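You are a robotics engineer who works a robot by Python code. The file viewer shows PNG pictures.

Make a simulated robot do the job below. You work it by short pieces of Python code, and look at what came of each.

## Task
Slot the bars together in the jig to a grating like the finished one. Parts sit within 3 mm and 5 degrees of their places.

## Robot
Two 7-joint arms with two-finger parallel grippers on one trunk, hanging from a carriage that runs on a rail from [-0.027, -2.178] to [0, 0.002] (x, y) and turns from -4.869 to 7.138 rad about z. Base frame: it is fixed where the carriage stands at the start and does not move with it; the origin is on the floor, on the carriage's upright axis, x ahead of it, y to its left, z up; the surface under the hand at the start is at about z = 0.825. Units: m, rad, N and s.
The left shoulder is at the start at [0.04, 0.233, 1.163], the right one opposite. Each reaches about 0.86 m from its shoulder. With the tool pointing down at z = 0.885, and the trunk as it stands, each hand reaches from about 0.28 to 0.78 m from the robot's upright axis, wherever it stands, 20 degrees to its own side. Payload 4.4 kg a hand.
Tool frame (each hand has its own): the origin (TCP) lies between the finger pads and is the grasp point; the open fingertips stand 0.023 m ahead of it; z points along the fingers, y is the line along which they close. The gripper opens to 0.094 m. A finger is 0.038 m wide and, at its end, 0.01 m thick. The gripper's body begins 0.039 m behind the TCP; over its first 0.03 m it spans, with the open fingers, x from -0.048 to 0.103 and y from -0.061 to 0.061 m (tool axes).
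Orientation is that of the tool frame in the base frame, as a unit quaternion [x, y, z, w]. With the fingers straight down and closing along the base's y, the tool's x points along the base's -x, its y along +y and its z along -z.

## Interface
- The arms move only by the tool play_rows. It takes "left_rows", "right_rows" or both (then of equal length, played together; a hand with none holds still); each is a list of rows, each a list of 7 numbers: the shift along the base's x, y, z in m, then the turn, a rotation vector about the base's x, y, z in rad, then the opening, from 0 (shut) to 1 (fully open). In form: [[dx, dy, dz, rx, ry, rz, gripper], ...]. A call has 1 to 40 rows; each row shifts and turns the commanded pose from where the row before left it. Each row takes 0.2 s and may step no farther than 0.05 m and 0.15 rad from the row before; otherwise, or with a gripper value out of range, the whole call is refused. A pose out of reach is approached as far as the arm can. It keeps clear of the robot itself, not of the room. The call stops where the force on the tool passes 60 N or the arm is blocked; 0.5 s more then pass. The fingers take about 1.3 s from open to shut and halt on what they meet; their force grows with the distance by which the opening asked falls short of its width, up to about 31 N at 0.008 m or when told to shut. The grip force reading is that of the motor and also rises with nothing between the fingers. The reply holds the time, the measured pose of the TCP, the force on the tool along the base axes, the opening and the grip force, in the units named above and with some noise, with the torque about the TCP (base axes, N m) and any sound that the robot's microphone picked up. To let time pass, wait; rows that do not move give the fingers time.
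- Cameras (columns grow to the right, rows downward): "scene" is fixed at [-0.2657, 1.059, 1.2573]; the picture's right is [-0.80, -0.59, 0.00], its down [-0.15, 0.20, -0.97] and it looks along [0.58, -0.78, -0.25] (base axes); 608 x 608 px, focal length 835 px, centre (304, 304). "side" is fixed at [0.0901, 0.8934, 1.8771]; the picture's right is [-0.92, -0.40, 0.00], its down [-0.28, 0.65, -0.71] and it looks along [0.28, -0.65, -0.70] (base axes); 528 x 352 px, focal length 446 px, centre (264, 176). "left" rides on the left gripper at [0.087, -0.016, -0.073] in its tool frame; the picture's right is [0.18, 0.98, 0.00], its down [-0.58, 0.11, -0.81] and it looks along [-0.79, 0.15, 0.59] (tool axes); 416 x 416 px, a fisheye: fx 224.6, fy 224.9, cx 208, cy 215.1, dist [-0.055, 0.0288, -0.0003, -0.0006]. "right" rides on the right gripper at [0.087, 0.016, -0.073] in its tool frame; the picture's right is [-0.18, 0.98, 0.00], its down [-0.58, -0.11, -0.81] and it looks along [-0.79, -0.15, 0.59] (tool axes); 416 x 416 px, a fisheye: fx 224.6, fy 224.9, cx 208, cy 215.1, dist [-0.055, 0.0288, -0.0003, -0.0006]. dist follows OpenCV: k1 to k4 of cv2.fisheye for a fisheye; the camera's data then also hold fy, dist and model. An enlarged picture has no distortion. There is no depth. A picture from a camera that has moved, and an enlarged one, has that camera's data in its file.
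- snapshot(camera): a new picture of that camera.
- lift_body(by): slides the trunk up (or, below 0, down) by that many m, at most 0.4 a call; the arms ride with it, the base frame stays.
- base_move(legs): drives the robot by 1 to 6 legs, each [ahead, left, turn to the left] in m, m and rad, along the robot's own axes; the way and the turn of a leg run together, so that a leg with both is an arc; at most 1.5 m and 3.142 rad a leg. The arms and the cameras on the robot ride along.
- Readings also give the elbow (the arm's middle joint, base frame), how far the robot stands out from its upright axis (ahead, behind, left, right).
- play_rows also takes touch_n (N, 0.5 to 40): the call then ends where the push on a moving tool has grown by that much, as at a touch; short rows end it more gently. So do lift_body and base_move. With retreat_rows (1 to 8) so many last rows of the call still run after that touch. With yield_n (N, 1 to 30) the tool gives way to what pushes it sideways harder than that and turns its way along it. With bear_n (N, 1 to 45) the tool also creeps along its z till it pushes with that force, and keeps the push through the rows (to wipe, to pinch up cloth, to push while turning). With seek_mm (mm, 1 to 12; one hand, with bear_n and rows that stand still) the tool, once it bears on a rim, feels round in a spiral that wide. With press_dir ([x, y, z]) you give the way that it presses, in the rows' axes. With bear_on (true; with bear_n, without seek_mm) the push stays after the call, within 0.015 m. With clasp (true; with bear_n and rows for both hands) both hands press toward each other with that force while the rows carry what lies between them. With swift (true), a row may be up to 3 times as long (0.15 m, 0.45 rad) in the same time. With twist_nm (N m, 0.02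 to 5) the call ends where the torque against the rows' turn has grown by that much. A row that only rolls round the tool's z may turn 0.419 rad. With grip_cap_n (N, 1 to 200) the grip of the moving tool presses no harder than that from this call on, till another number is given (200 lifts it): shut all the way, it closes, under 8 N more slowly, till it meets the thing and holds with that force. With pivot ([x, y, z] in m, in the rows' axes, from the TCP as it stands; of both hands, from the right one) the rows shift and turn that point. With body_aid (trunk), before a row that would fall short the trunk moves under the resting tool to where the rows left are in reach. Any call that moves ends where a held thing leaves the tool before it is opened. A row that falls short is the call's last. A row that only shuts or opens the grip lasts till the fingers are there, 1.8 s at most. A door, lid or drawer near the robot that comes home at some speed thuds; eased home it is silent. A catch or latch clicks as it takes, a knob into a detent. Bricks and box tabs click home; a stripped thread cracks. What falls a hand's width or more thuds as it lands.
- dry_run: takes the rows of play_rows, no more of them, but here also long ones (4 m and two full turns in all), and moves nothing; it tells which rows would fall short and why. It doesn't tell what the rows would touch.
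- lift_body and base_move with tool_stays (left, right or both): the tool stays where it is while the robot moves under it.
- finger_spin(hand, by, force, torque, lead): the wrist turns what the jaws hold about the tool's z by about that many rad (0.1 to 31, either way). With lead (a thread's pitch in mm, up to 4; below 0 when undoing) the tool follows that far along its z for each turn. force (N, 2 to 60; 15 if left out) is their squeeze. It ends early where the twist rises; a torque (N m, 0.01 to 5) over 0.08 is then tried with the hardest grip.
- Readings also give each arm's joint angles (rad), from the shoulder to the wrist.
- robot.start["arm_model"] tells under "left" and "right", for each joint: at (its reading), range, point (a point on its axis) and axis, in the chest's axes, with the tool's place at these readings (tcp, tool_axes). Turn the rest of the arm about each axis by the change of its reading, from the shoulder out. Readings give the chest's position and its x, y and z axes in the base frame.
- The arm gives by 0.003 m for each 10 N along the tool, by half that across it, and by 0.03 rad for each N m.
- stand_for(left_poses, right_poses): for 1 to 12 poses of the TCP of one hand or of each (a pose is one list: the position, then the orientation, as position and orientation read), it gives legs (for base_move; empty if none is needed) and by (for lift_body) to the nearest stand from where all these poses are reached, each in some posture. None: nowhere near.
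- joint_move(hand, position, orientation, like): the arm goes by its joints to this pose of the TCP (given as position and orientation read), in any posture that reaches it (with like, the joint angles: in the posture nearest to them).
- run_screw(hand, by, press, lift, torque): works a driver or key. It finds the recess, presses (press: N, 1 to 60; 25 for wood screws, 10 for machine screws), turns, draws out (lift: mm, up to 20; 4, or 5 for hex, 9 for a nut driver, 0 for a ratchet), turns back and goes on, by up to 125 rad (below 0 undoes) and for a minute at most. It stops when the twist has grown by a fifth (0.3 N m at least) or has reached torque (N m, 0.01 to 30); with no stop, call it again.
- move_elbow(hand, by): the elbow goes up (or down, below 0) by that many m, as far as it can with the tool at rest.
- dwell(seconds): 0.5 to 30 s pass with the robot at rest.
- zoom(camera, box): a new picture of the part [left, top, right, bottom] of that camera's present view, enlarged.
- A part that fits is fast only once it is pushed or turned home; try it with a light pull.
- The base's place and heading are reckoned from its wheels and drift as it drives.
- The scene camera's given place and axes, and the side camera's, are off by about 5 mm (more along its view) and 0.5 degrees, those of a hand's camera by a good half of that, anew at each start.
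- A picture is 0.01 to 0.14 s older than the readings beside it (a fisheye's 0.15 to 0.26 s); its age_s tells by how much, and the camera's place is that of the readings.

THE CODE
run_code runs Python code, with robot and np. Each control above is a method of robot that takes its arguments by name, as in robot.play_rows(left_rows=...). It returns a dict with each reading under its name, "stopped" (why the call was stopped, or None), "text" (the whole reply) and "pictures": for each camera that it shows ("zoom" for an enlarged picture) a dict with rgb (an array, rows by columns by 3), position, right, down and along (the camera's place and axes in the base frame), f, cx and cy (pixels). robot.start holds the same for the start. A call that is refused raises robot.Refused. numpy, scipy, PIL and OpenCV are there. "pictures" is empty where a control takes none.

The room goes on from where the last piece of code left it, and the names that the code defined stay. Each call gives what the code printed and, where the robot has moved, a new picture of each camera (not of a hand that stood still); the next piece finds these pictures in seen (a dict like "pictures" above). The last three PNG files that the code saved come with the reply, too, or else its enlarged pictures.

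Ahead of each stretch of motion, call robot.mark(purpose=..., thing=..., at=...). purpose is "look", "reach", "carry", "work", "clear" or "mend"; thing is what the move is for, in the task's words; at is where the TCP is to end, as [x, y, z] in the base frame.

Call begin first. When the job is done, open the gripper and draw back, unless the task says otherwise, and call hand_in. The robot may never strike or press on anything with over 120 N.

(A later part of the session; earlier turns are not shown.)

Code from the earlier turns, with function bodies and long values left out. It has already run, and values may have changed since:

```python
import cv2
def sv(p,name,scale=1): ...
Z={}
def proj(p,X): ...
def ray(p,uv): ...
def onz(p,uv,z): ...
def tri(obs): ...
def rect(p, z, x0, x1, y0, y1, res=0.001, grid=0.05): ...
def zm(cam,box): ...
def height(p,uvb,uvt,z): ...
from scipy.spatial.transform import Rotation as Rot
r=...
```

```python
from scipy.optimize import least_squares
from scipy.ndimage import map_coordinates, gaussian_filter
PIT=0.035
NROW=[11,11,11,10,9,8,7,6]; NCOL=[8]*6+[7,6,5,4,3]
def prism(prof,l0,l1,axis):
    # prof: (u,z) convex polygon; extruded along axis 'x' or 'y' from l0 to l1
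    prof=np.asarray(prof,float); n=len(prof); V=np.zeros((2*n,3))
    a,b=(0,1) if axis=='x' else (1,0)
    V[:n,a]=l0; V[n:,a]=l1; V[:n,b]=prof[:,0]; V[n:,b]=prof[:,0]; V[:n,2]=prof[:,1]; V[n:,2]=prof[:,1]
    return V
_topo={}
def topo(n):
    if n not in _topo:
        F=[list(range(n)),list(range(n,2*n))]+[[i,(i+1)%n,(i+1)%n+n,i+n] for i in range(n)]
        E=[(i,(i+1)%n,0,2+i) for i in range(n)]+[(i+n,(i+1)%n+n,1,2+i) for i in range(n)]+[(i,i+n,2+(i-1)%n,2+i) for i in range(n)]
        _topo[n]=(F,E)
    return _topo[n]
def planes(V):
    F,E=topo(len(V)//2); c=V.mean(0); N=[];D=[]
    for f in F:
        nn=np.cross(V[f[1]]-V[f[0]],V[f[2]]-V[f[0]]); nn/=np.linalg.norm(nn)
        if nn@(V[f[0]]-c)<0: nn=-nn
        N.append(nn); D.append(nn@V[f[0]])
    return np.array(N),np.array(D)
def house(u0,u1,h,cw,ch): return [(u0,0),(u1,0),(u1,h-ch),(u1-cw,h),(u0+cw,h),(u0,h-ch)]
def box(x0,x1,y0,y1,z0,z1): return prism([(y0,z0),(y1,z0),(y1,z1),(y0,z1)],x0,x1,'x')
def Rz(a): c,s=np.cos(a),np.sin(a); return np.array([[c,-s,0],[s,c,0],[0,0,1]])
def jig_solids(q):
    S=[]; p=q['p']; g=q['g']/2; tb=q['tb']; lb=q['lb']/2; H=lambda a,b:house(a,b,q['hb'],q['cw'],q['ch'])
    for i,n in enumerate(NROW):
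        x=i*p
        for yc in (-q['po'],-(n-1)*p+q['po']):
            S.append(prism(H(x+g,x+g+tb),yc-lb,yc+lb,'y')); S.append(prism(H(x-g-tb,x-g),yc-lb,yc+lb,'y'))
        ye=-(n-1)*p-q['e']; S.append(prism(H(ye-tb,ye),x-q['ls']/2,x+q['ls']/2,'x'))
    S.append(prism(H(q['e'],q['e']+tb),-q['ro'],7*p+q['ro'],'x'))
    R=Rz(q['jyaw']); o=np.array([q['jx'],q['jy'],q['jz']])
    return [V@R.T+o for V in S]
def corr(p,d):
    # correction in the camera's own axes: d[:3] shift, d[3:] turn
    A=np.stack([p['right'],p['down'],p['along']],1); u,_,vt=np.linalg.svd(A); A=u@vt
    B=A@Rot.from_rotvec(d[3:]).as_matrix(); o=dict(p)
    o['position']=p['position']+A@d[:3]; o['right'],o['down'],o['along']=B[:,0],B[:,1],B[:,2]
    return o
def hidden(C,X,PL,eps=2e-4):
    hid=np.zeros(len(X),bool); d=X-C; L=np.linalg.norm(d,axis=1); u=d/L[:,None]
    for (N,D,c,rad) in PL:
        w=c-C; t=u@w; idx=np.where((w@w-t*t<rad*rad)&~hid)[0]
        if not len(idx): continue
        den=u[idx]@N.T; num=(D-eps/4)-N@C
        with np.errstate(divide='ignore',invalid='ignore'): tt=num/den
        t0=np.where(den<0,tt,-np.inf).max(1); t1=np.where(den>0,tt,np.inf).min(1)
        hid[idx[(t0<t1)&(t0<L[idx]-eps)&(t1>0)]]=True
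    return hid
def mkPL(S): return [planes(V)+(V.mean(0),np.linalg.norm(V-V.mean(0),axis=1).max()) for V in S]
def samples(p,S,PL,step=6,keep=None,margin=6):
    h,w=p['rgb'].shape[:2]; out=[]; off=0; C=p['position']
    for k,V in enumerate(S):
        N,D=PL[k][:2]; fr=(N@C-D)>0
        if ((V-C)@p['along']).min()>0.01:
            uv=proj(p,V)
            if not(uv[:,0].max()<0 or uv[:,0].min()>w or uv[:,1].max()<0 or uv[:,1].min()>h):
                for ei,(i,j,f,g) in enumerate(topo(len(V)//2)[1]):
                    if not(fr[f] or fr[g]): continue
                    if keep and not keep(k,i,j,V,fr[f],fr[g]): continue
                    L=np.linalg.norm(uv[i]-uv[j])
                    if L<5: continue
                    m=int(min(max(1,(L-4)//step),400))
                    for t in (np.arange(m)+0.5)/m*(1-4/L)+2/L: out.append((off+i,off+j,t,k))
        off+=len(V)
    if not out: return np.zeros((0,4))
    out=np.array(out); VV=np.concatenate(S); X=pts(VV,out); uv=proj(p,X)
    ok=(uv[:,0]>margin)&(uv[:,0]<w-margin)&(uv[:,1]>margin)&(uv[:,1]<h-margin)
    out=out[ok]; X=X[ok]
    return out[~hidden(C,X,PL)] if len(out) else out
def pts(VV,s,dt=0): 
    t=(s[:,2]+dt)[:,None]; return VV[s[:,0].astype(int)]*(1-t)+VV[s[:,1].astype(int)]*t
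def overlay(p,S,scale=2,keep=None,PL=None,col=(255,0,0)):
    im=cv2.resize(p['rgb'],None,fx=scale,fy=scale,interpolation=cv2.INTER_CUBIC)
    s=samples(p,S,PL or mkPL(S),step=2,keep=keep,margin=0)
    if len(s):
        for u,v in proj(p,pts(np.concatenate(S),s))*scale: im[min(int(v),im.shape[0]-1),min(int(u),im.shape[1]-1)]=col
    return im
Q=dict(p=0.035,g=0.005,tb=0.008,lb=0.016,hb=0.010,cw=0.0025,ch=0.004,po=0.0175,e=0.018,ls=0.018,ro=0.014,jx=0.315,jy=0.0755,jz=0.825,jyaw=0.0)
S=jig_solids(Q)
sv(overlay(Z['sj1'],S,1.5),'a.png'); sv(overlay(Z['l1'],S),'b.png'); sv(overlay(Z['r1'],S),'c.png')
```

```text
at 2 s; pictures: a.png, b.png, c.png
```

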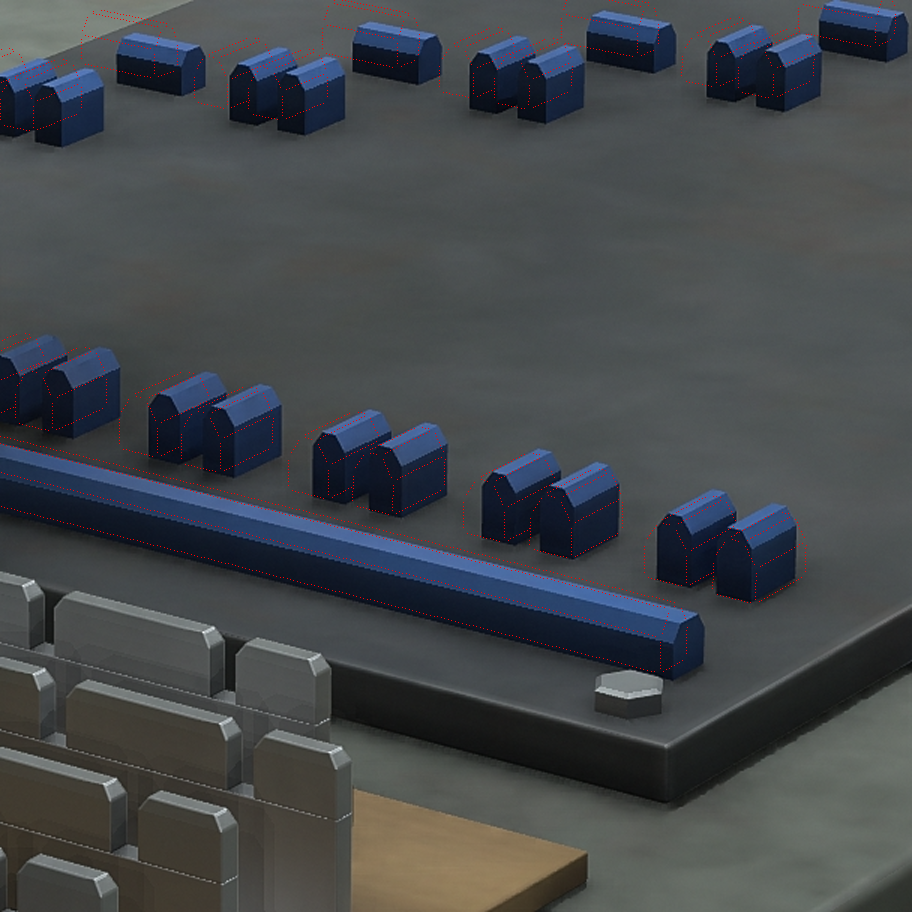

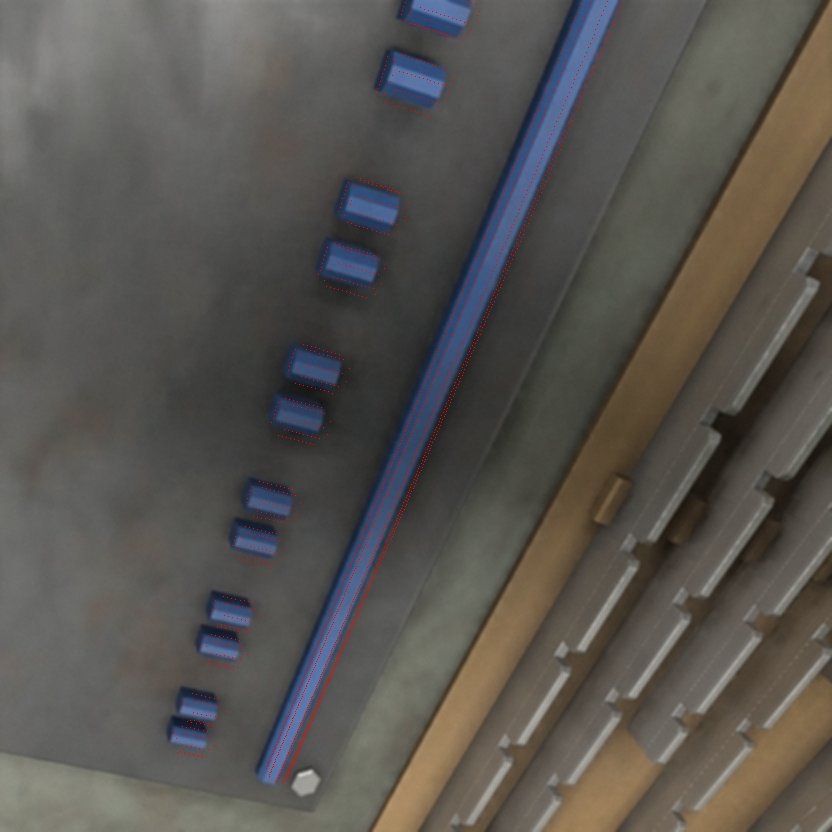

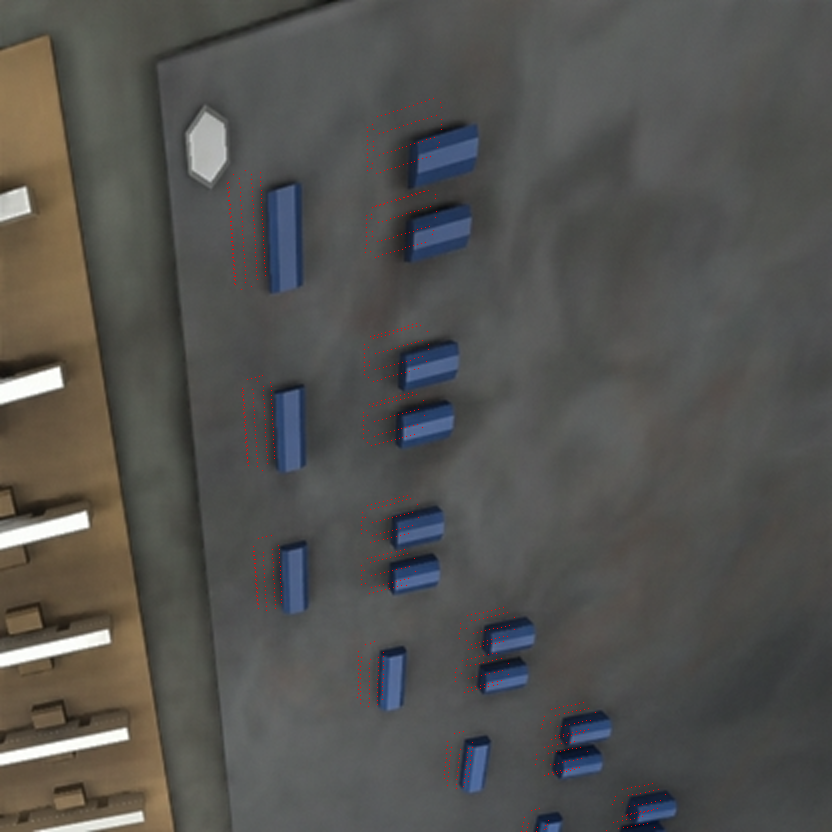

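```python
from scipy.ndimage import distance_transform_edt
def snap(cam): return robot.snapshot(camera=cam)['pictures'][cam]
def zat(cam,X,half,full=None):
    full=full or snap(cam); u,v=proj(full,X); h,w=full['rgb'].shape[:2]; hw=half*w/h
    u=np.clip(u,hw,w-hw); v=np.clip(v,half,h-half)
    z=zm(cam,[u-hw,v-half,u+hw,v+half]); z['cam']=cam; return z
G0={}
f=snap('scene'); G0['scene']=[zat('scene',X,51,f) for X in [(0.35,0.07,.83),(0.5,0.07,.83),(0.53,-0.12,.83),(0.43,-0.22,.83),(0.33,-0.27,.83)]]
f=snap('side'); G0['side']=[zat('side',X,30,f) for X in [(0.36,0.08,.83),(0.5,0.08,.83),(0.48,-0.17,.83),(0.35,-0.26,.83)]]
f=snap('left'); G0['left']=[zat('left',X,35,f) for X in [(0.42,0.07,.83),(0.52,0.07,.83),(0.53,-0.12,.83),(0.46,-0.2,.83)]]
f=snap('right'); G0['right']=[zat('right',X,35,f) for X in [(0.52,0.07,.83),(0.53,-0.12,.83),(0.43,-0.22,.83),(0.35,-0.26,.83)]]
def bluemask(p):
    a=gaussian_filter(p['rgb'].astype(float),(1,1,0)); return (a[...,2]-a[...,0])/(a[...,2]+a[...,0]+8)>0.22
def coarse(pics,S,prior=(0.005,0.009)):
    VV=np.concatenate(S[:-1]); 
    VV=np.concatenate([VV]+[S[-1][:6]*(1-t)+S[-1][6:]*t for t in np.linspace(0,1,8)])
    D=[distance_transform_edt(~bluemask(p)) for p in pics]; sel=[]
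    for p,dd in zip(pics,D):
        uv=proj(p,VV); h,w=dd.shape; ok=(uv[:,0]>25)&(uv[:,0]<w-25)&(uv[:,1]>25)&(uv[:,1]<h-25)
        ok[ok]&=dd[uv[ok,1].astype(int),uv[ok,0].astype(int)]<30; sel.append(ok)
    def res(d):
        o=[]
        for p,dd,ok in zip(pics,D,sel):
            uv=proj(corr(p,d),VV[ok]); o.append(map_coordinates(dd,[uv[:,1]-.5,uv[:,0]-.5],order=1,mode='nearest'))
        return np.concatenate(o+[d[:3]/prior[0],d[3:]/prior[1]])
    r=least_squares(res,np.zeros(6),loss='soft_l1',f_scale=3,x_scale=0.003,diff_step=None); return r.x,np.mean(np.abs(r.fun))
DC={}
for c in G0: DC[c],e=coarse(G0[c],S); print(c,DC[c],e)
def measure(p,s,VV,w,minmag=2.0):
    if 'f32' not in p: p['f32']=gaussian_filter(np.sqrt(p['rgb'].astype(np.float32)*255+100),(0.7,0.7,0))
    im=p['f32']; uv=proj(p,pts(VV,s)); tg=proj(p,pts(VV,s,1e-3))-uv; tg/=np.linalg.norm(tg,axis=1,keepdims=True); n=np.stack([-tg[:,1],tg[:,0]],1)
    o=np.arange(-w-1,w+1.01,0.5); pr=0
    for a in (-1.5,0,1.5):
        Pp=uv[:,None,:]+n[:,None,:]*o[None,:,None]+a*tg[:,None,:]
        pr=pr+np.stack([map_coordinates(im[...,c],[Pp[...,1]-.5,Pp[...,0]-.5],order=1,mode='nearest') for c in range(3)],-1)/3
    g=np.linalg.norm(pr[:,2:]-pr[:,:-2],axis=-1)/np.sqrt(3); oo=o[1:-1]
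    pk=(g[:,1:-1]>=g[:,2:])&(g[:,1:-1]>=g[:,:-2])&(g[:,1:-1]>minmag)
    sc=np.where(pk,np.sqrt(g[:,1:-1])*np.exp(-0.5*(oo[1:-1]/(0.6*w))**2),0); k=sc.argmax(1)+1; ok=sc.max(1)>0; i=np.arange(len(k))
    a,b,c=g[i,k-1],g[i,k],g[i,k+1]; dl=oo[k]+0.25*(a-c)/np.minimum(a-2*b+c,-1e-6)
    return ok,uv+n*dl[:,None],n
def fit(groups,model,q,free,dc,ws,keep=None,prior=None,qprior=None,occ=None,step=6,sig=1.0,verbose=True,fixed=()):
    # groups: name -> pictures sharing one camera correction dc[name]
    q=dict(q); dc={k:np.array(dc[k],float) for k in groups}; names=[k for k in groups if k not in fixed]; q0=dict(q)
    for w in ws:
        S=model(q); VV=np.concatenate(S); PL=mkPL(S); M=[]
        for k in groups:
            for p in groups[k]:
                pc=corr(p,dc[k]); s=samples(pc,S,PL+(occ(k) if occ else []),step=step,keep=keep)
                if not len(s): continue
                ok,m,n=measure(pc,s,VV,w); p['f32']=pc['f32']; M.append((k,p,s[ok],m[ok],n[ok]))
        def un(x):
            qq=dict(q); qq.update(zip(free,x[:len(free)])); dd=dict(dc); dd.update({k:x[len(free)+6*i:len(free)+6*i+6] for i,k in enumerate(names)}); return qq,dd
        cache={}
        def res(x):
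            qq,dd=un(x); key=x[:len(free)].tobytes()
            if key not in cache: cache[key]=np.concatenate(model(qq))
            V=cache[key]
            o=[((proj(corr(p,dd[k]),pts(V,s))-m)*n).sum(1) for k,p,s,m,n in M]
            return o,qq,dd
        def pri(qq,dd):
            o=[]
            for k in names:
                mu,sg=prior[k] if prior and k in prior else (np.zeros(6),np.array([.005]*3+[.009]*3)); o.append((dd[k]-mu)/sg)
            o.append([(qq[f]-(qprior[f][0] if qprior and f in qprior else q0[f]))/(qprior[f][1] if qprior and f in qprior else 0.02) for f in free])
            return np.concatenate(o)
        x=np.concatenate([[q[f] for f in free]]+[dc[k] for k in names])
        def full(x): o,qq,dd=res(x); return np.concatenate(o),pri(qq,dd)
        r0,p0=full(x); J=[];JP=[]
        for i in range(len(x)):
            y=x.copy(); y[i]+=1e-5; r1,p1=full(y); J.append((r1-r0)/1e-5); JP.append((p1-p0)/1e-5)
        J=np.array(J).T; JP=np.array(JP).T; dx=np.zeros(len(x)); c=max(0.5,w/4)
        for it in range(10):
            r=r0+J@dx; W=1/(1+(r/c)**2)/sig**2; Hh=J.T@(J*W[:,None])+JP.T@JP
            dx=-np.linalg.solve(Hh,J.T@(W*r0)+JP.T@p0)
        x=x+dx; q,dc=un(x)
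    o,_,_=res(x); sd=np.sqrt(np.diag(np.linalg.inv(Hh)))
    if verbose:
        for k in groups:
            e=np.concatenate([np.zeros(0)]+[a for a,m in zip(o,M) if m[0]==k]); print(k,len(e),'med %.2f'%np.median(np.abs(e)),dc[k])
        print({f:'%.5f(%.2f)'%(q[f],sd[i]*1000) for i,f in enumerate(free)})
    return q,dc
PR={c:(np.zeros(6),np.array([s]*3+[a]*3)) for c,s,a in [('scene',.005,.009),('side',.005,.009),('left',.0025,.005),('right',.0025,.005)]}
Q,DC=fit(G0,jig_solids,Q,list(Q),DC,[8,6,4,3,2,2],prior=PR)
S=jig_solids(Q)
sv(overlay(corr(G0['scene'][0],DC['scene']),S,1.5),'a.png'); sv(overlay(corr(G0['left'][1],DC['left']),S),'b.png'); sv(overlay(corr(G0['right'][2],DC['right']),S),'c.png')
```

```text
scene [ 0.0158 -0.0024 -0.0423  0.0021 -0.0152  0.005 ] 1.4307579604230136
side [ 0.0209 -0.0436 -0.0569 -0.0264 -0.0147 -0.0046] 3.7461490134576847
left [ 0.0039  0.0045 -0.0045 -0.0057  0.0028 -0.0131] 2.3839099953376834
right [-0.0096  0.0073 -0.0049  0.0049  0.0085 -0.0133] 1.7512771499288706
scene 2354 med 0.29 [ 0.0002 -0.0025  0.0005  0.0021 -0.0023  0.0078]
side 1158 med 0.53 [-0.0025 -0.001   0.0011  0.0009  0.0024  0.0001]
left 1269 med 0.58 [ 0.0018  0.0007  0.0015 -0.0024  0.0008 -0.0026]
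right 1251 med 0.39 [-0.0021 -0.0013 -0.0014  0.002   0.0041 -0.0001]
{'p': '0.03406(0.10)', 'g': '0.00435(0.05)', 'tb': '0.00707(0.04)', 'lb': '0.01328(0.06)', 'hb': '0.00944(0.03)', 'cw': '0.00067(0.02)', 'ch': '0.00334(0.02)', 'po': '0.01696(0.06)', 'e': '0.01878(0.07)', 'ls': '0.01607(0.09)', 'ro': '0.01185(0.23)', 'jx': '0.31962(1.61)', 'jy': '0.07440(1.59)', 'jz': '0.82732(2.00)', 'jyaw': '-0.01026(2.17)'}
at 2 s; pictures: a.png, b.png, c.png
```

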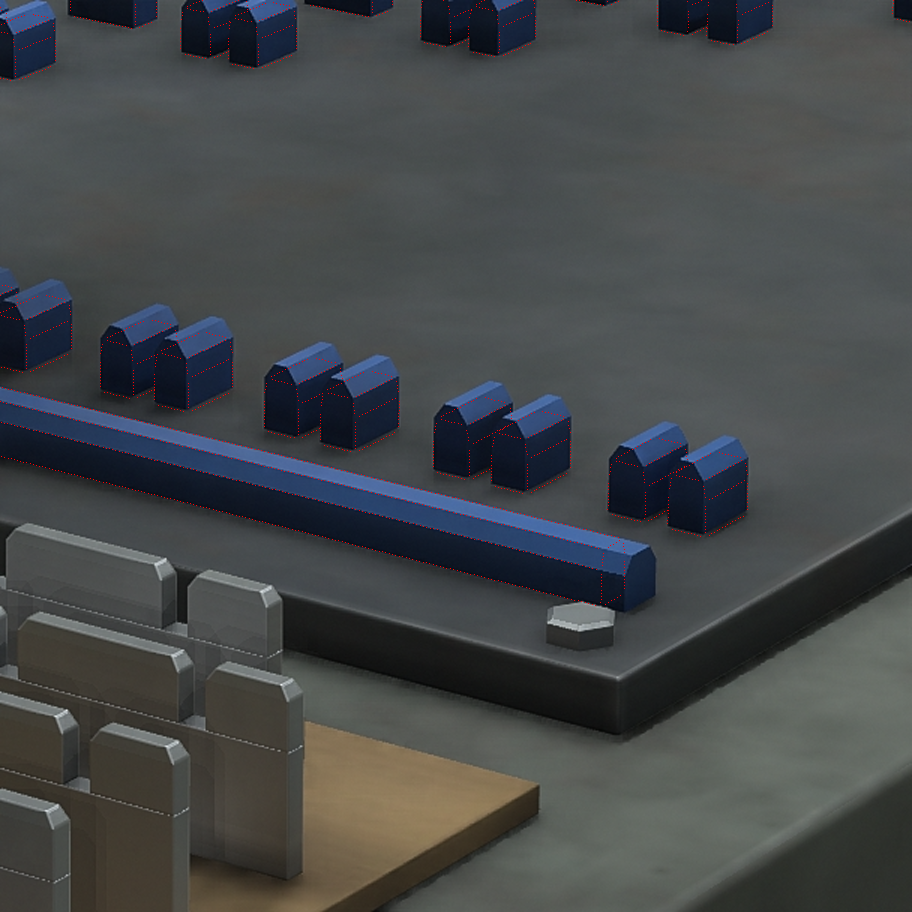

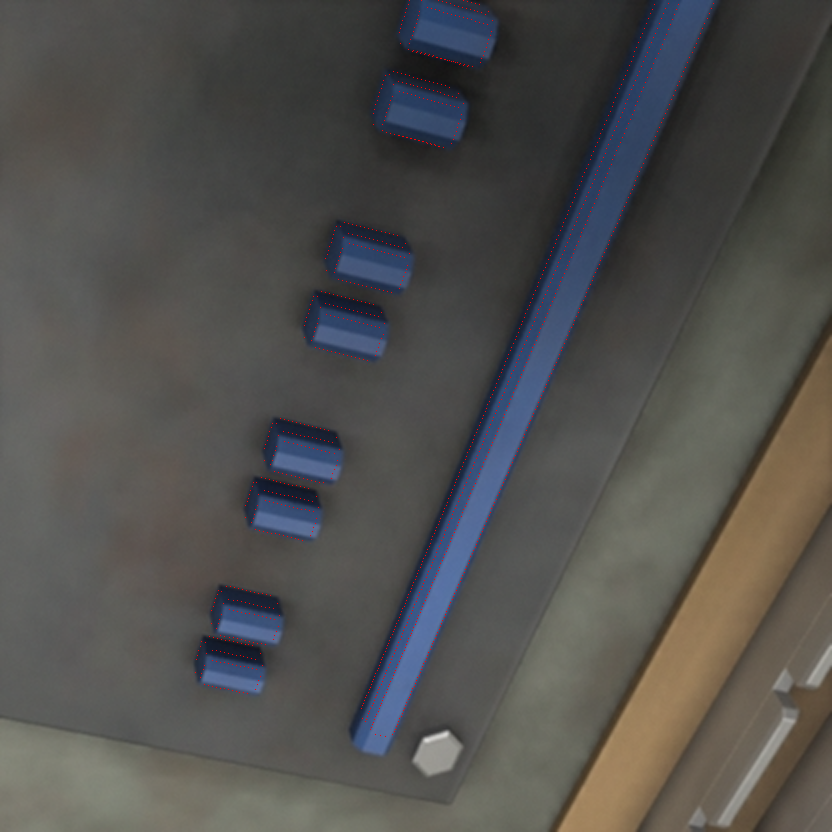

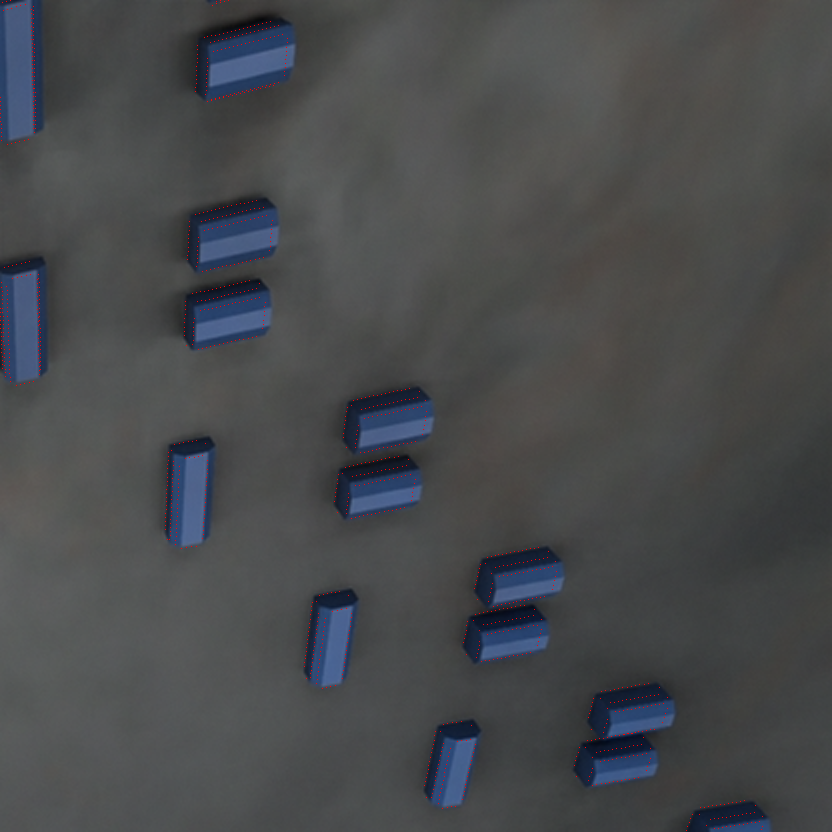

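```python
Q.update(cw=0.002,ch=0.003,hb=0.010,tb=0.007,lb=0.014,ro=0.017,g=0.0046,jz=0.827)
Q,DC=fit(G0,jig_solids,Q,list(Q),DC,[3,3,2,2,2],prior=PR)
S=jig_solids(Q)
def overlay(p,S,scale=2,keep=None,PL=None,col=(255,255,0),step=2):
    im=cv2.resize(p['rgb'],None,fx=scale,fy=scale,interpolation=cv2.INTER_CUBIC)
    s=samples(p,S,PL or mkPL(S),step=step,keep=keep,margin=0)
    if len(s):
        for u,v in proj(p,pts(np.concatenate(S),s))*scale: im[min(int(v),im.shape[0]-1),min(int(u),im.shape[1]-1)]=col
    return im
sv(overlay(corr(G0['scene'][0],DC['scene']),S,1.5),'a.png')
cs=lambda k: corr(Z[k],DC['scene'])
for z in [0.8225]:
    print(onz(cs('sl3'),[(244,518),(253,513),(388,434),(397,430),(519,359),(527,355),(167,562),(317,475),(455,397)],z))
    print(onz(cs('sl1'),[(204,433),(46,317)],z))
    print(onz(cs('sl2'),[(513,606)],z))
    print(onz(cs('sj2'),[(45,231),(125,243),(203,257),(284,270),(367,285),(451,299),(538,313),(208,52),(192,95),(347,71),(248,152),(491,91),(565,102),(601,131),(597,232)],z+0.02))
    print(onz(cs('sr1'),[(59,313),(133,326),(208,338),(284,351)],z+0.02))
```

```text
scene 2341 med 0.30 [-0.0001 -0.0021  0.0009  0.0027 -0.0019  0.0078]
side 1191 med 0.68 [-0.0024  0.0024  0.0022  0.0035  0.0027  0.0003]
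left 1250 med 0.70 [ 0.0023  0.0012  0.001  -0.0027 -0.0013 -0.0036]
right 1271 med 0.41 [-0.0028 -0.0008 -0.001   0.0035  0.0051  0.0011]
{'p': '0.03405(0.10)', 'g': '0.00474(0.04)', 'tb': '0.00668(0.04)', 'lb': '0.01375(0.06)', 'hb': '0.00949(0.04)', 'cw': '0.00035(0.02)', 'ch': '0.00340(0.02)', 'po': '0.01698(0.06)', 'e': '0.01925(0.07)', 'ls': '0.01609(0.09)', 'ro': '0.01679(0.16)', 'jx': '0.31968(1.61)', 'jy': '0.07421(1.59)', 'jz': '0.82774(2.00)', 'jyaw': '-0.01107(2.17)'}
[[0.2966 0.3251 0.8225]
 [0.2965 0.3217 0.8225]
 [0.2964 0.2663 0.8225]
 [0.2959 0.2631 0.8225]
 [0.2957 0.2088 0.8225]
 [0.2954 0.2055 0.8225]
 [0.297  0.3541 0.8225]
 [0.2966 0.2958 0.8225]
 [0.2956 0.2382 0.8225]]
[[0.5694 0.3809 0.8225]
 [0.6715 0.3508 0.8225]]
[[0.2988 0.3828 0.8225]]
[[ 0.5043 -0.3555  0.8425]
 [ 0.4752 -0.3566  0.8425]
 [ 0.4461 -0.3551  0.8425]
 [ 0.4174 -0.3553  0.8425]
 [ 0.3876 -0.3536  0.8425]
 [ 0.3588 -0.3532  0.8425]
 [ 0.3299 -0.3534  0.8425]
 [ 0.5855 -0.6303  0.8425]
 [ 0.5567 -0.5615  0.8425]
 [ 0.5273 -0.6302  0.8425]
 [ 0.4994 -0.493   0.8425]
 [ 0.4691 -0.6295  0.8425]
 [ 0.4395 -0.6281  0.8425]
 [ 0.4105 -0.5926  0.8425]
 [ 0.3547 -0.4574  0.8425]]
[[ 0.5915 -0.3564  0.8425]
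 [ 0.5616 -0.3553  0.8425]
 [ 0.5328 -0.3555  0.8425]
 [ 0.5036 -0.3547  0.8425]]
at 2 s; pictures: a.png
```

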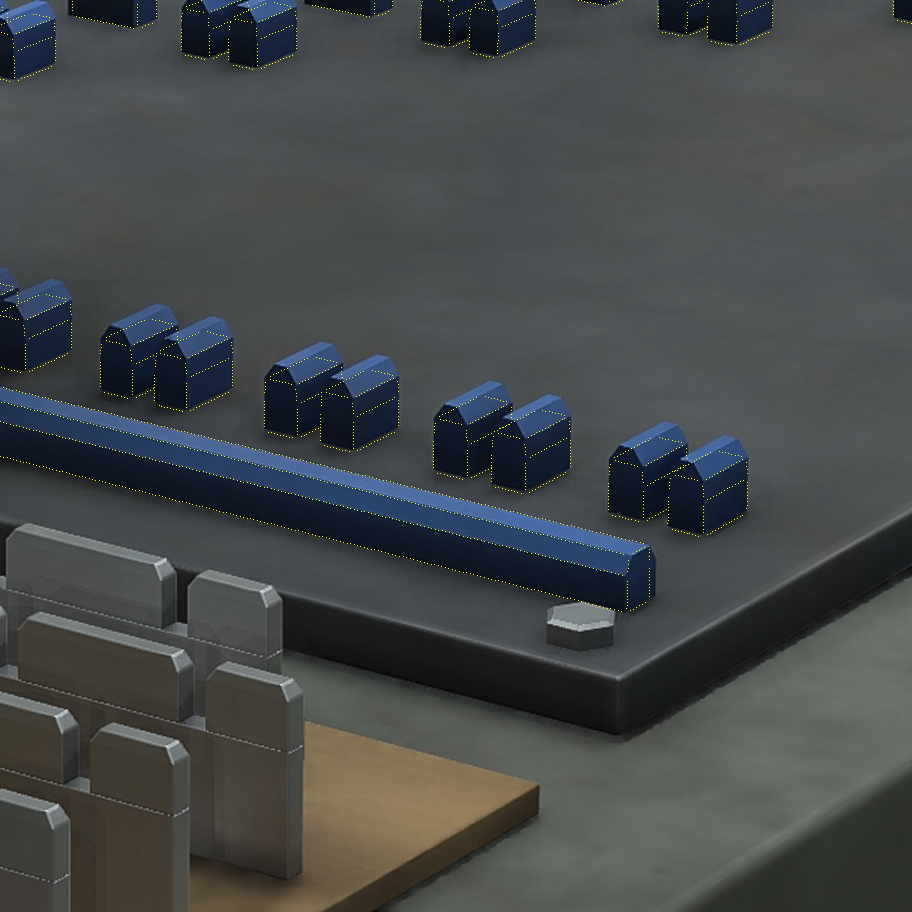

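```python
def jig_solids(q):
    S=[]; p=q['p']; g=q['g']/2; tb=q['tb']; lb=q['lb']/2; H=lambda a,b:house(a,b,q['hb'],q['cw'],q['ch']); H2=lambda a,b:house(a,b,q['hr'],q['cw2'],q['ch2'])
    for i,n in enumerate(NROW):
        x=i*p
        for yc in (-q['po'],-(n-1)*p+q['po']):
            S.append(prism(H(x+g,x+g+tb),yc-lb,yc+lb,'y')); S.append(prism(H(x-g-tb,x-g),yc-lb,yc+lb,'y'))
        ye=-(n-1)*p-q['e']; S.append(prism(H2(ye-q['tr'],ye),x-q['ls']/2,x+q['ls']/2,'x'))
    S.append(prism(H2(q['e'],q['e']+q['tr']),-q['ro'],7*p+q['ro'],'x'))
    R=Rz(q['jyaw']); o=np.array([q['jx'],q['jy'],q['jz']])
    return [V@R.T+o for V in S]
Q.update(cw=0.002,ch=0.003,hb=0.012,tb=0.007,lb=0.014,g=0.0046,hr=0.010,cw2=0.002,ch2=0.003,tr=0.007)
Q,DC=fit(G0,jig_solids,Q,list(Q),DC,[4,3,3,2,2,2],prior=PR)
S=jig_solids(Q)
sv(overlay(corr(G0['scene'][0],DC['scene']),S,1.5),'a.png');sv(overlay(corr(G0['right'][2],DC['right']),S),'c.png')
```

```text
scene 3104 med 0.06 [-0.0005 -0.002   0.0008  0.0025 -0.0022  0.008 ]
side 1371 med 0.14 [-0.     -0.0036 -0.0005 -0.0011  0.0005  0.0015]
left 1858 med 0.17 [ 0.0013  0.0002  0.0018 -0.0046  0.0003  0.0007]
right 1668 med 0.12 [-0.0012 -0.0012 -0.0011  0.0014  0.0034 -0.0009]
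{'p': '0.03405(0.10)', 'g': '0.00484(0.03)', 'tb': '0.00657(0.03)', 'lb': '0.01405(0.05)', 'hb': '0.01201(0.04)', 'cw': '0.00194(0.02)', 'ch': '0.00286(0.03)', 'po': '0.01706(0.06)', 'e': '0.01759(0.06)', 'ls': '0.01598(0.07)', 'ro': '0.01702(0.09)', 'jx': '0.32011(1.59)', 'jy': '0.07487(1.59)', 'jz': '0.82776(2.00)', 'jyaw': '-0.01132(2.17)', 'hr': '0.00899(0.03)', 'cw2': '0.00191(0.03)', 'ch2': '0.00286(0.02)', 'tr': '0.00933(0.05)'}
at 2 s; pictures: a.png, c.png
```

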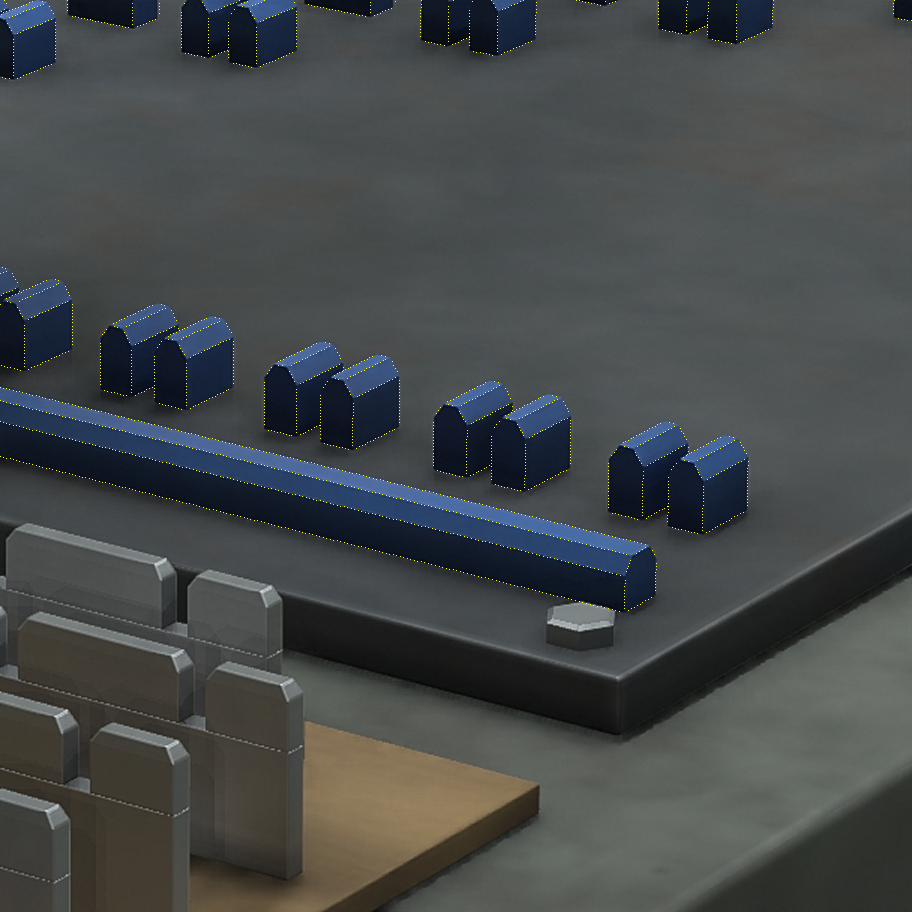

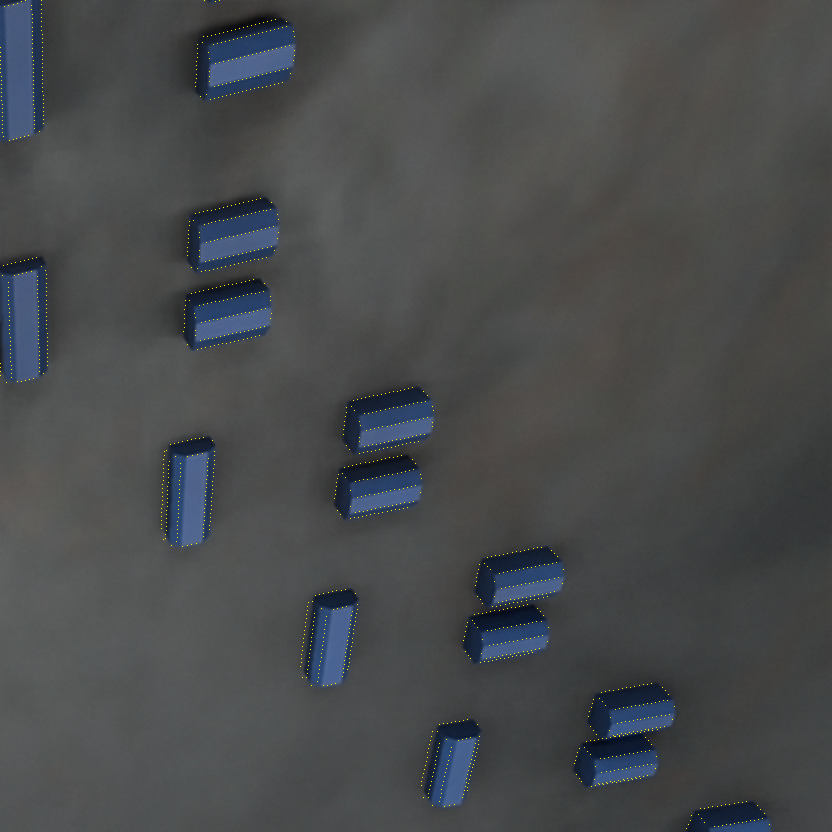

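```python
def jig_solids(q):
    S=[]; p=q['p']; g=q['g']/2; tb=q['tb']; lb=q['lb']/2; H=lambda a,b:house(a,b,q['hb'],q['cw'],q['ch']); H2=lambda a,b:house(a,b,q['hr'],q['cw2'],q['ch2'])
    for i,n in enumerate(NROW):
        x=i*p
        for yc in (-q['po'],-(n-1)*p+q['po']):
            S.append(prism(H(x+g,x+g+tb),yc-lb,yc+lb,'y')); S.append(prism(H(x-g-tb,x-g),yc-lb,yc+lb,'y'))
        ye=-(n-1)*p-q['e']; S.append(prism(H2(ye-q['ts'],ye),x-q['ls']/2,x+q['ls']/2,'x'))
    S.append(prism(H2(q['e'],q['e']+q['tr']),-q['ro'],7*p+q['ro'],'x'))
    R=Rz(q['jyaw']); o=np.array([q['jx'],q['jy'],q['jz']])
    return [V@R.T+o for V in S]
Q['ts']=0.0072
def bar_local(q,n,up):
    # along local x, centred, z=0 at the bottom
    p=q['p']; t=q['t']/2; L=(n-1)*p/2+q['ov']; H=q['HU'] if up else q['HL']; sd=q['sdU'] if up else q['sdL']; sw=q['sw']/2
    c=(np.arange(n)-(n-1)/2)*p; a=np.r_[-L,c+sw]; b=np.r_[c-sw,L]
    S=[box(-L,L,-t,t,sd,H) if up else box(-L,L,-t,t,0,H-sd)]
    for u0,u1 in zip(a,b):
        pr=np.array(house(u0,u1,sd,q['bcw'],q['bch']))
        pr[:,1]=sd-pr[:,1] if up else pr[:,1]+H-sd
        S.append(prism(pr,-t,t,'y'))
    return S
def bar_at(q,n,up,o,R): return [V@R.T+o for V in bar_local(q,n,up)]
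LN=[8,11,11,6,10,7,11,9]; UN=[8,6,8,4,8,8,7,8,3,8,5]
Q.update(p=0.034,t=0.004,ov=0.017,HU=0.020,HL=0.030,sdU=0.010,sdL=0.010,sw=0.0048,bcw=0.0015,bch=0.002,lz=0.8225,uz=0.8225)
for k,n in enumerate(LN): Q.update({f'lx{k}':(0.2972-0.0003*k if k<7 else 0.321)+n*0.017,f'ly{k}':0.381-0.029*k-0.011*n*0.017,f'la{k}':-0.011})
for k,n in enumerate(UN): Q.update({f'ux{k}':0.5895-0.029*k-0.011*n*0.017,f'uy{k}':-0.3562+0.0003*k-n*0.017,f'ua{k}':-0.011})
def lower_tray(q,ks): return sum([bar_at(q,LN[k],0,np.array([q[f'lx{k}'],q[f'ly{k}'],q['lz']]),Rz(q[f'la{k}'])) for k in ks],[])
def upper_tray(q,ks): return sum([bar_at(q,UN[k],1,np.array([q[f'ux{k}'],q[f'uy{k}'],q['uz']]),Rz(q[f'ua{k}']+np.pi/2)) for k in ks],[])
f=snap('scene'); G0['scene']+=[zat('scene',X,51,f) for X in [(0.33,0.36,.84),(0.33,0.22,.84),(0.46,0.34,.84),(0.46,0.22,.84),(0.62,0.32,.84),(0.62,0.2,.84),(0.55,-0.45,.84),(0.42,-0.45,.84),(0.33,-0.45,.84)]]
f=snap('side'); G0['side']+=[zat('side',X,30,f) for X in [(0.36,0.34,.84),(0.36,0.22,.84),(0.5,0.34,.84),(0.5,0.22,.84),(0.62,0.28,.84),(0.52,-0.42,.84),(0.36,-0.42,.84),(0.52,-0.58,.84),(0.36,-0.58,.84)]]
f=snap('right'); G0['right']+=[zat('right',X,35,f) for X in [(0.35,-0.39,.84),(0.43,-0.39,.84),(0.54,-0.39,.84),(0.35,-0.56,.84),(0.45,-0.58,.84)]]
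f=snap('left'); G0['left']+=[zat('left',X,35,f) for X in [(0.42,0.22,.84),(0.58,0.25,.84),(0.54,-0.4,.84)]]
SL=lower_tray(Q,range(8)); SU=upper_tray(Q,range(11))
sv(overlay(corr(G0['scene'][6],DC['scene']),SL,1.3),'a.png');sv(overlay(corr(G0['scene'][10],DC['scene']),SL,1.3),'b.png');sv(overlay(corr(G0['right'][5],DC['right']),SU),'c.png')
```

```text
at 2 s; pictures: a.png, b.png, c.png
```

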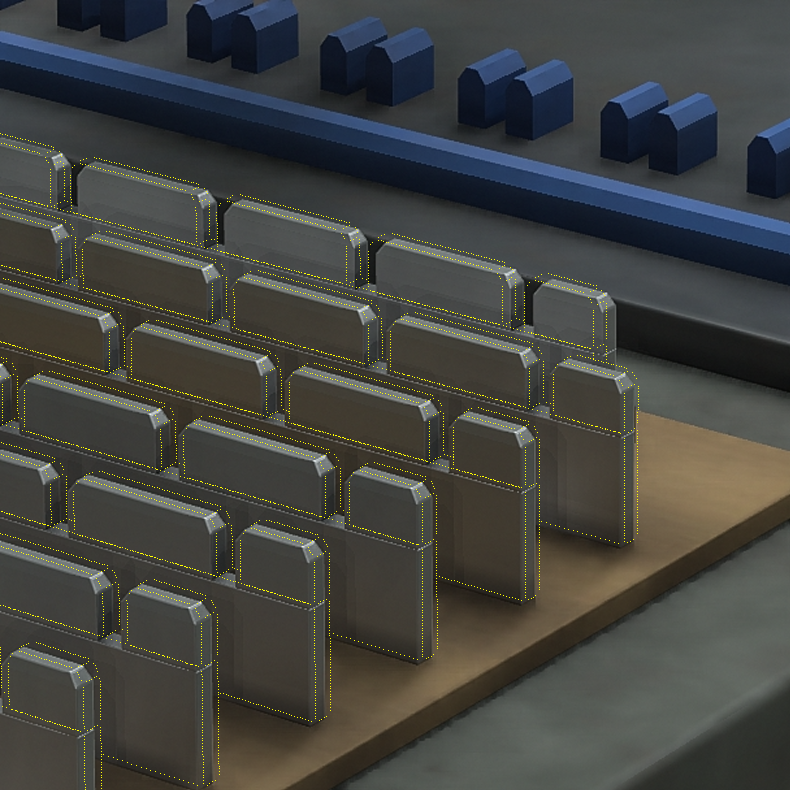

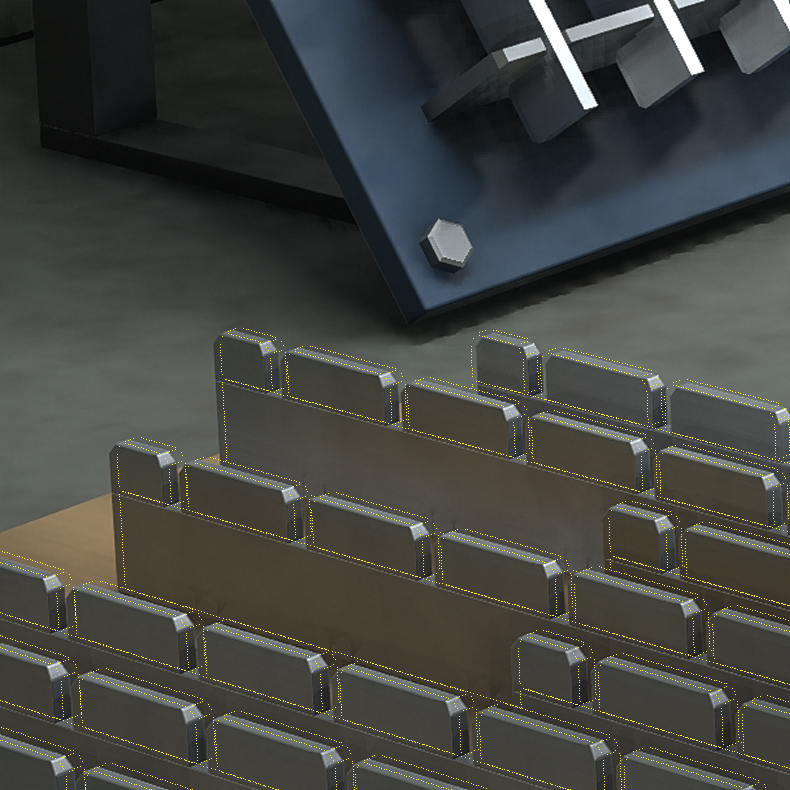

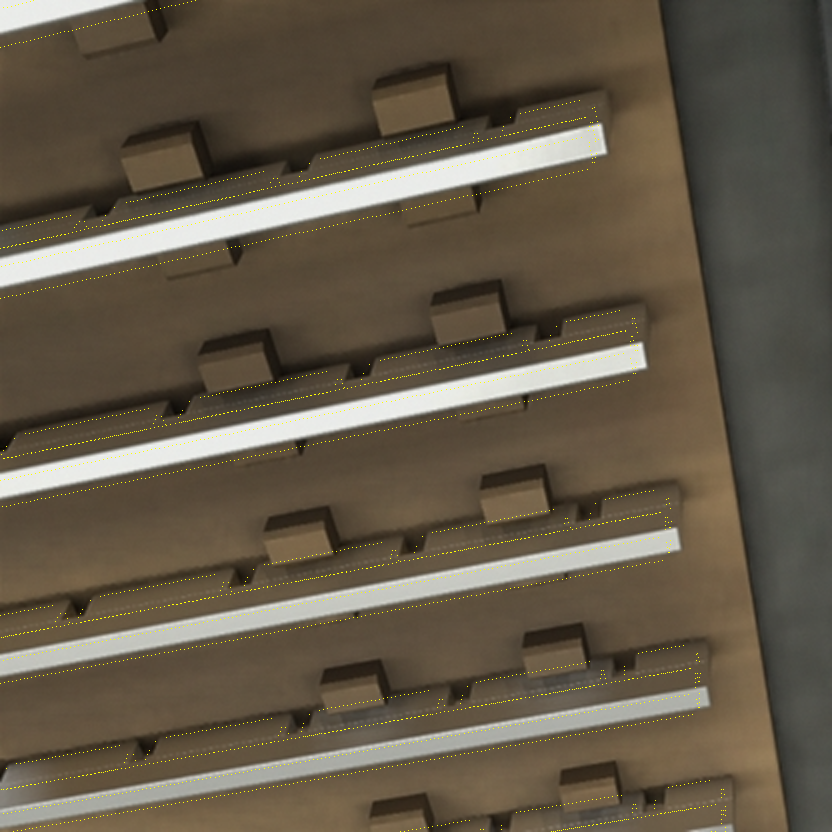

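```python
import time
for k in range(8): Q[f'lx{k}']+=0.0008; Q[f'ly{k}']+=0.0006
for k in range(11): Q[f'ux{k}']-=0.0012; Q[f'uy{k}']+=0.0016
Q.update(ldx=0,ldy=0,udx=0,udy=0)
def lower_tray(q,ks): return sum([bar_at(q,LN[k],0,np.array([q[f'lx{k}']+q['ldx'],q[f'ly{k}']+q['ldy'],q['lz']]),Rz(q[f'la{k}'])) for k in ks],[])
def upper_tray(q,ks): return sum([bar_at(q,UN[k],1,np.array([q[f'ux{k}']+q['udx'],q[f'uy{k}']+q['udy'],q['uz']]),Rz(q[f'ua{k}']+np.pi/2)) for k in ks],[])
allm=lambda q: jig_solids(q)+lower_tray(q,range(8))+upper_tray(q,range(11))
t0=time.time()
JF=['jx','jy','jz','jyaw']
Q,DC=fit(G0,allm,Q,JF+['ldx','ldy','udx','udy','lz','uz','ts','tr','e'],DC,[5,4,3],prior=PR,step=10); print(time.time()-t0)
BF=[f'l{a}{k}' for k in range(8) for a in 'xya']+[f'u{a}{k}' for k in range(11) for a in 'xya']
SH=['t','ov','HU','HL','sdU','sdL','sw','bcw','bch']
Q,DC=fit(G0,allm,Q,JF+['lz','uz','ts','tr','e']+SH+BF,DC,[4,3,2],prior=PR,step=10); print(time.time()-t0)
SL=lower_tray(Q,range(8)); SU=upper_tray(Q,range(11))
sv(overlay(corr(G0['scene'][6],DC['scene']),SL,1.3),'a.png');sv(overlay(corr(G0['scene'][12],DC['scene']),SU,1.3),'b.png');sv(overlay(corr(G0['right'][5],DC['right']),SU),'c.png')
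```

```text
scene 16720 med 0.27 [ 0.0005 -0.0021  0.0023  0.0026 -0.0025  0.0079]
side 10480 med 0.42 [ 0.0002 -0.0033  0.0008 -0.0008  0.0006  0.001 ]
left 5337 med 0.38 [ 0.0015  0.001   0.0019 -0.0022  0.0004  0.0002]
right 4164 med 0.38 [-0.001  -0.0017 -0.0014  0.0001  0.0041 -0.001 ]
{'jx': '0.31981(1.57)', 'jy': '0.07465(1.57)', 'jz': '0.82824(1.57)', 'jyaw': '-0.01089(0.07)', 'ldx': '-0.00177(1.57)', 'ldy': '0.00116(1.57)', 'udx': '-0.00016(1.57)', 'udy': '0.00143(1.57)', 'lz': '0.82317(1.57)', 'uz': '0.82302(1.57)', 'ts': '0.00829(0.04)', 'tr': '0.00932(0.03)', 'e': '0.01767(0.02)'}
6.465595483779907
scene 16526 med 0.16 [ 0.0004 -0.0024  0.0023  0.0023 -0.0024  0.0078]
side 10128 med 0.34 [-0.0005 -0.0034  0.0009 -0.0009  0.0011  0.0007]
left 5255 med 0.37 [ 0.0014  0.0008  0.0018 -0.0024  0.0004  0.0007]
right 4081 med 0.24 [-0.0009 -0.0016 -0.0015  0.0007  0.0038 -0.001 ]
{'jx': '0.31969(1.49)', 'jy': '0.07470(1.49)', 'jz': '0.82825(1.57)', 'jyaw': '-0.01107(1.92)', 'lz': '0.82307(1.57)', 'uz': '0.82358(1.57)', 'ts': '0.00831(0.04)', 'tr': '0.00933(0.03)', 'e': '0.01762(0.02)', 't': '0.00374(0.01)', 'ov': '0.01697(0.02)', 'HU': '0.01964(0.03)', 'HL': '0.03010(0.02)', 'sdU': '0.00914(0.03)', 'sdL': '0.00990(0.01)', 'sw': '0.00477(0.02)', 'bcw': '0.00155(0.02)', 'bch': '0.00182(0.02)', 'lx0': '0.43406(1.64)', 'ly0': '0.38018(1.52)', 'la0': '-0.01098(1.93)', 'lx1': '0.48471(1.62)', 'ly1': '0.35064(1.54)', 'la1': '-0.01086(1.93)', 'lx2': '0.48437(1.60)', 'ly2': '0.32165(1.54)', 'la2': '-0.01092(1.93)', 'lx3': '0.39905(1.58)', 'ly3': '0.29357(1.51)', 'la3': '-0.01063(1.94)', 'lx4': '0.46669(1.56)', 'ly4': '0.26385(1.53)', 'la4': '-0.01082(1.93)', 'lx5': '0.41540(1.54)', 'ly5': '0.23541(1.51)', 'la5': '-0.01089(1.93)', 'lx6': '0.48305(1.53)', 'ly6': '0.20568(1.54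)', 'la6': '-0.01098(1.93)', 'lx7': '0.47445(1.52)', 'ly7': '0.17658(1.54)', 'la7': '-0.01272(1.93)', 'ux0': '0.58638(1.79)', 'uy0': '-0.49052(1.60)', 'ua0': '-0.01188(1.95)', 'ux1': '0.55779(1.76)', 'uy1': '-0.45628(1.59)', 'ua1': '-0.01168(1.98)', 'ux2': '0.52842(1.79)', 'uy2': '-0.48978(1.57)', 'ua2': '-0.01125(1.94)', 'ux3': '0.50019(1.72)', 'uy3': '-0.42166(1.55)', 'ua3': '-0.01160(2.02)', 'ux4': '0.47042(1.79)', 'uy4': '-0.48909(1.54)', 'ua4': '-0.01135(1.93)', 'ux5': '0.44145(1.79)', 'uy5': '-0.48890(1.52)', 'ua5': '-0.01124(1.93)', 'ux6': '0.41271(1.77)', 'uy6': '-0.47169(1.51)', 'ua6': '-0.01120(1.93)', 'ux7': '0.38356(1.79)', 'uy7': '-0.48843(1.51)', 'ua7': '-0.01091(1.93)', 'ux8': '0.35556(1.71)', 'uy8': '-0.40326(1.50)', 'ua8': '-0.01188(2.09)', 'ux9': '0.32563(1.79)', 'uy9': '-0.48776(1.50)', 'ua9': '-0.01050(1.94)', 'ux10': '0.29713(1.74)', 'uy10': '-0.43637(1.50)', 'ua10': '-0.01108(1.96)'}
14.91300106048584
at 2 s; pictures: a.png, b.png, c.png
```

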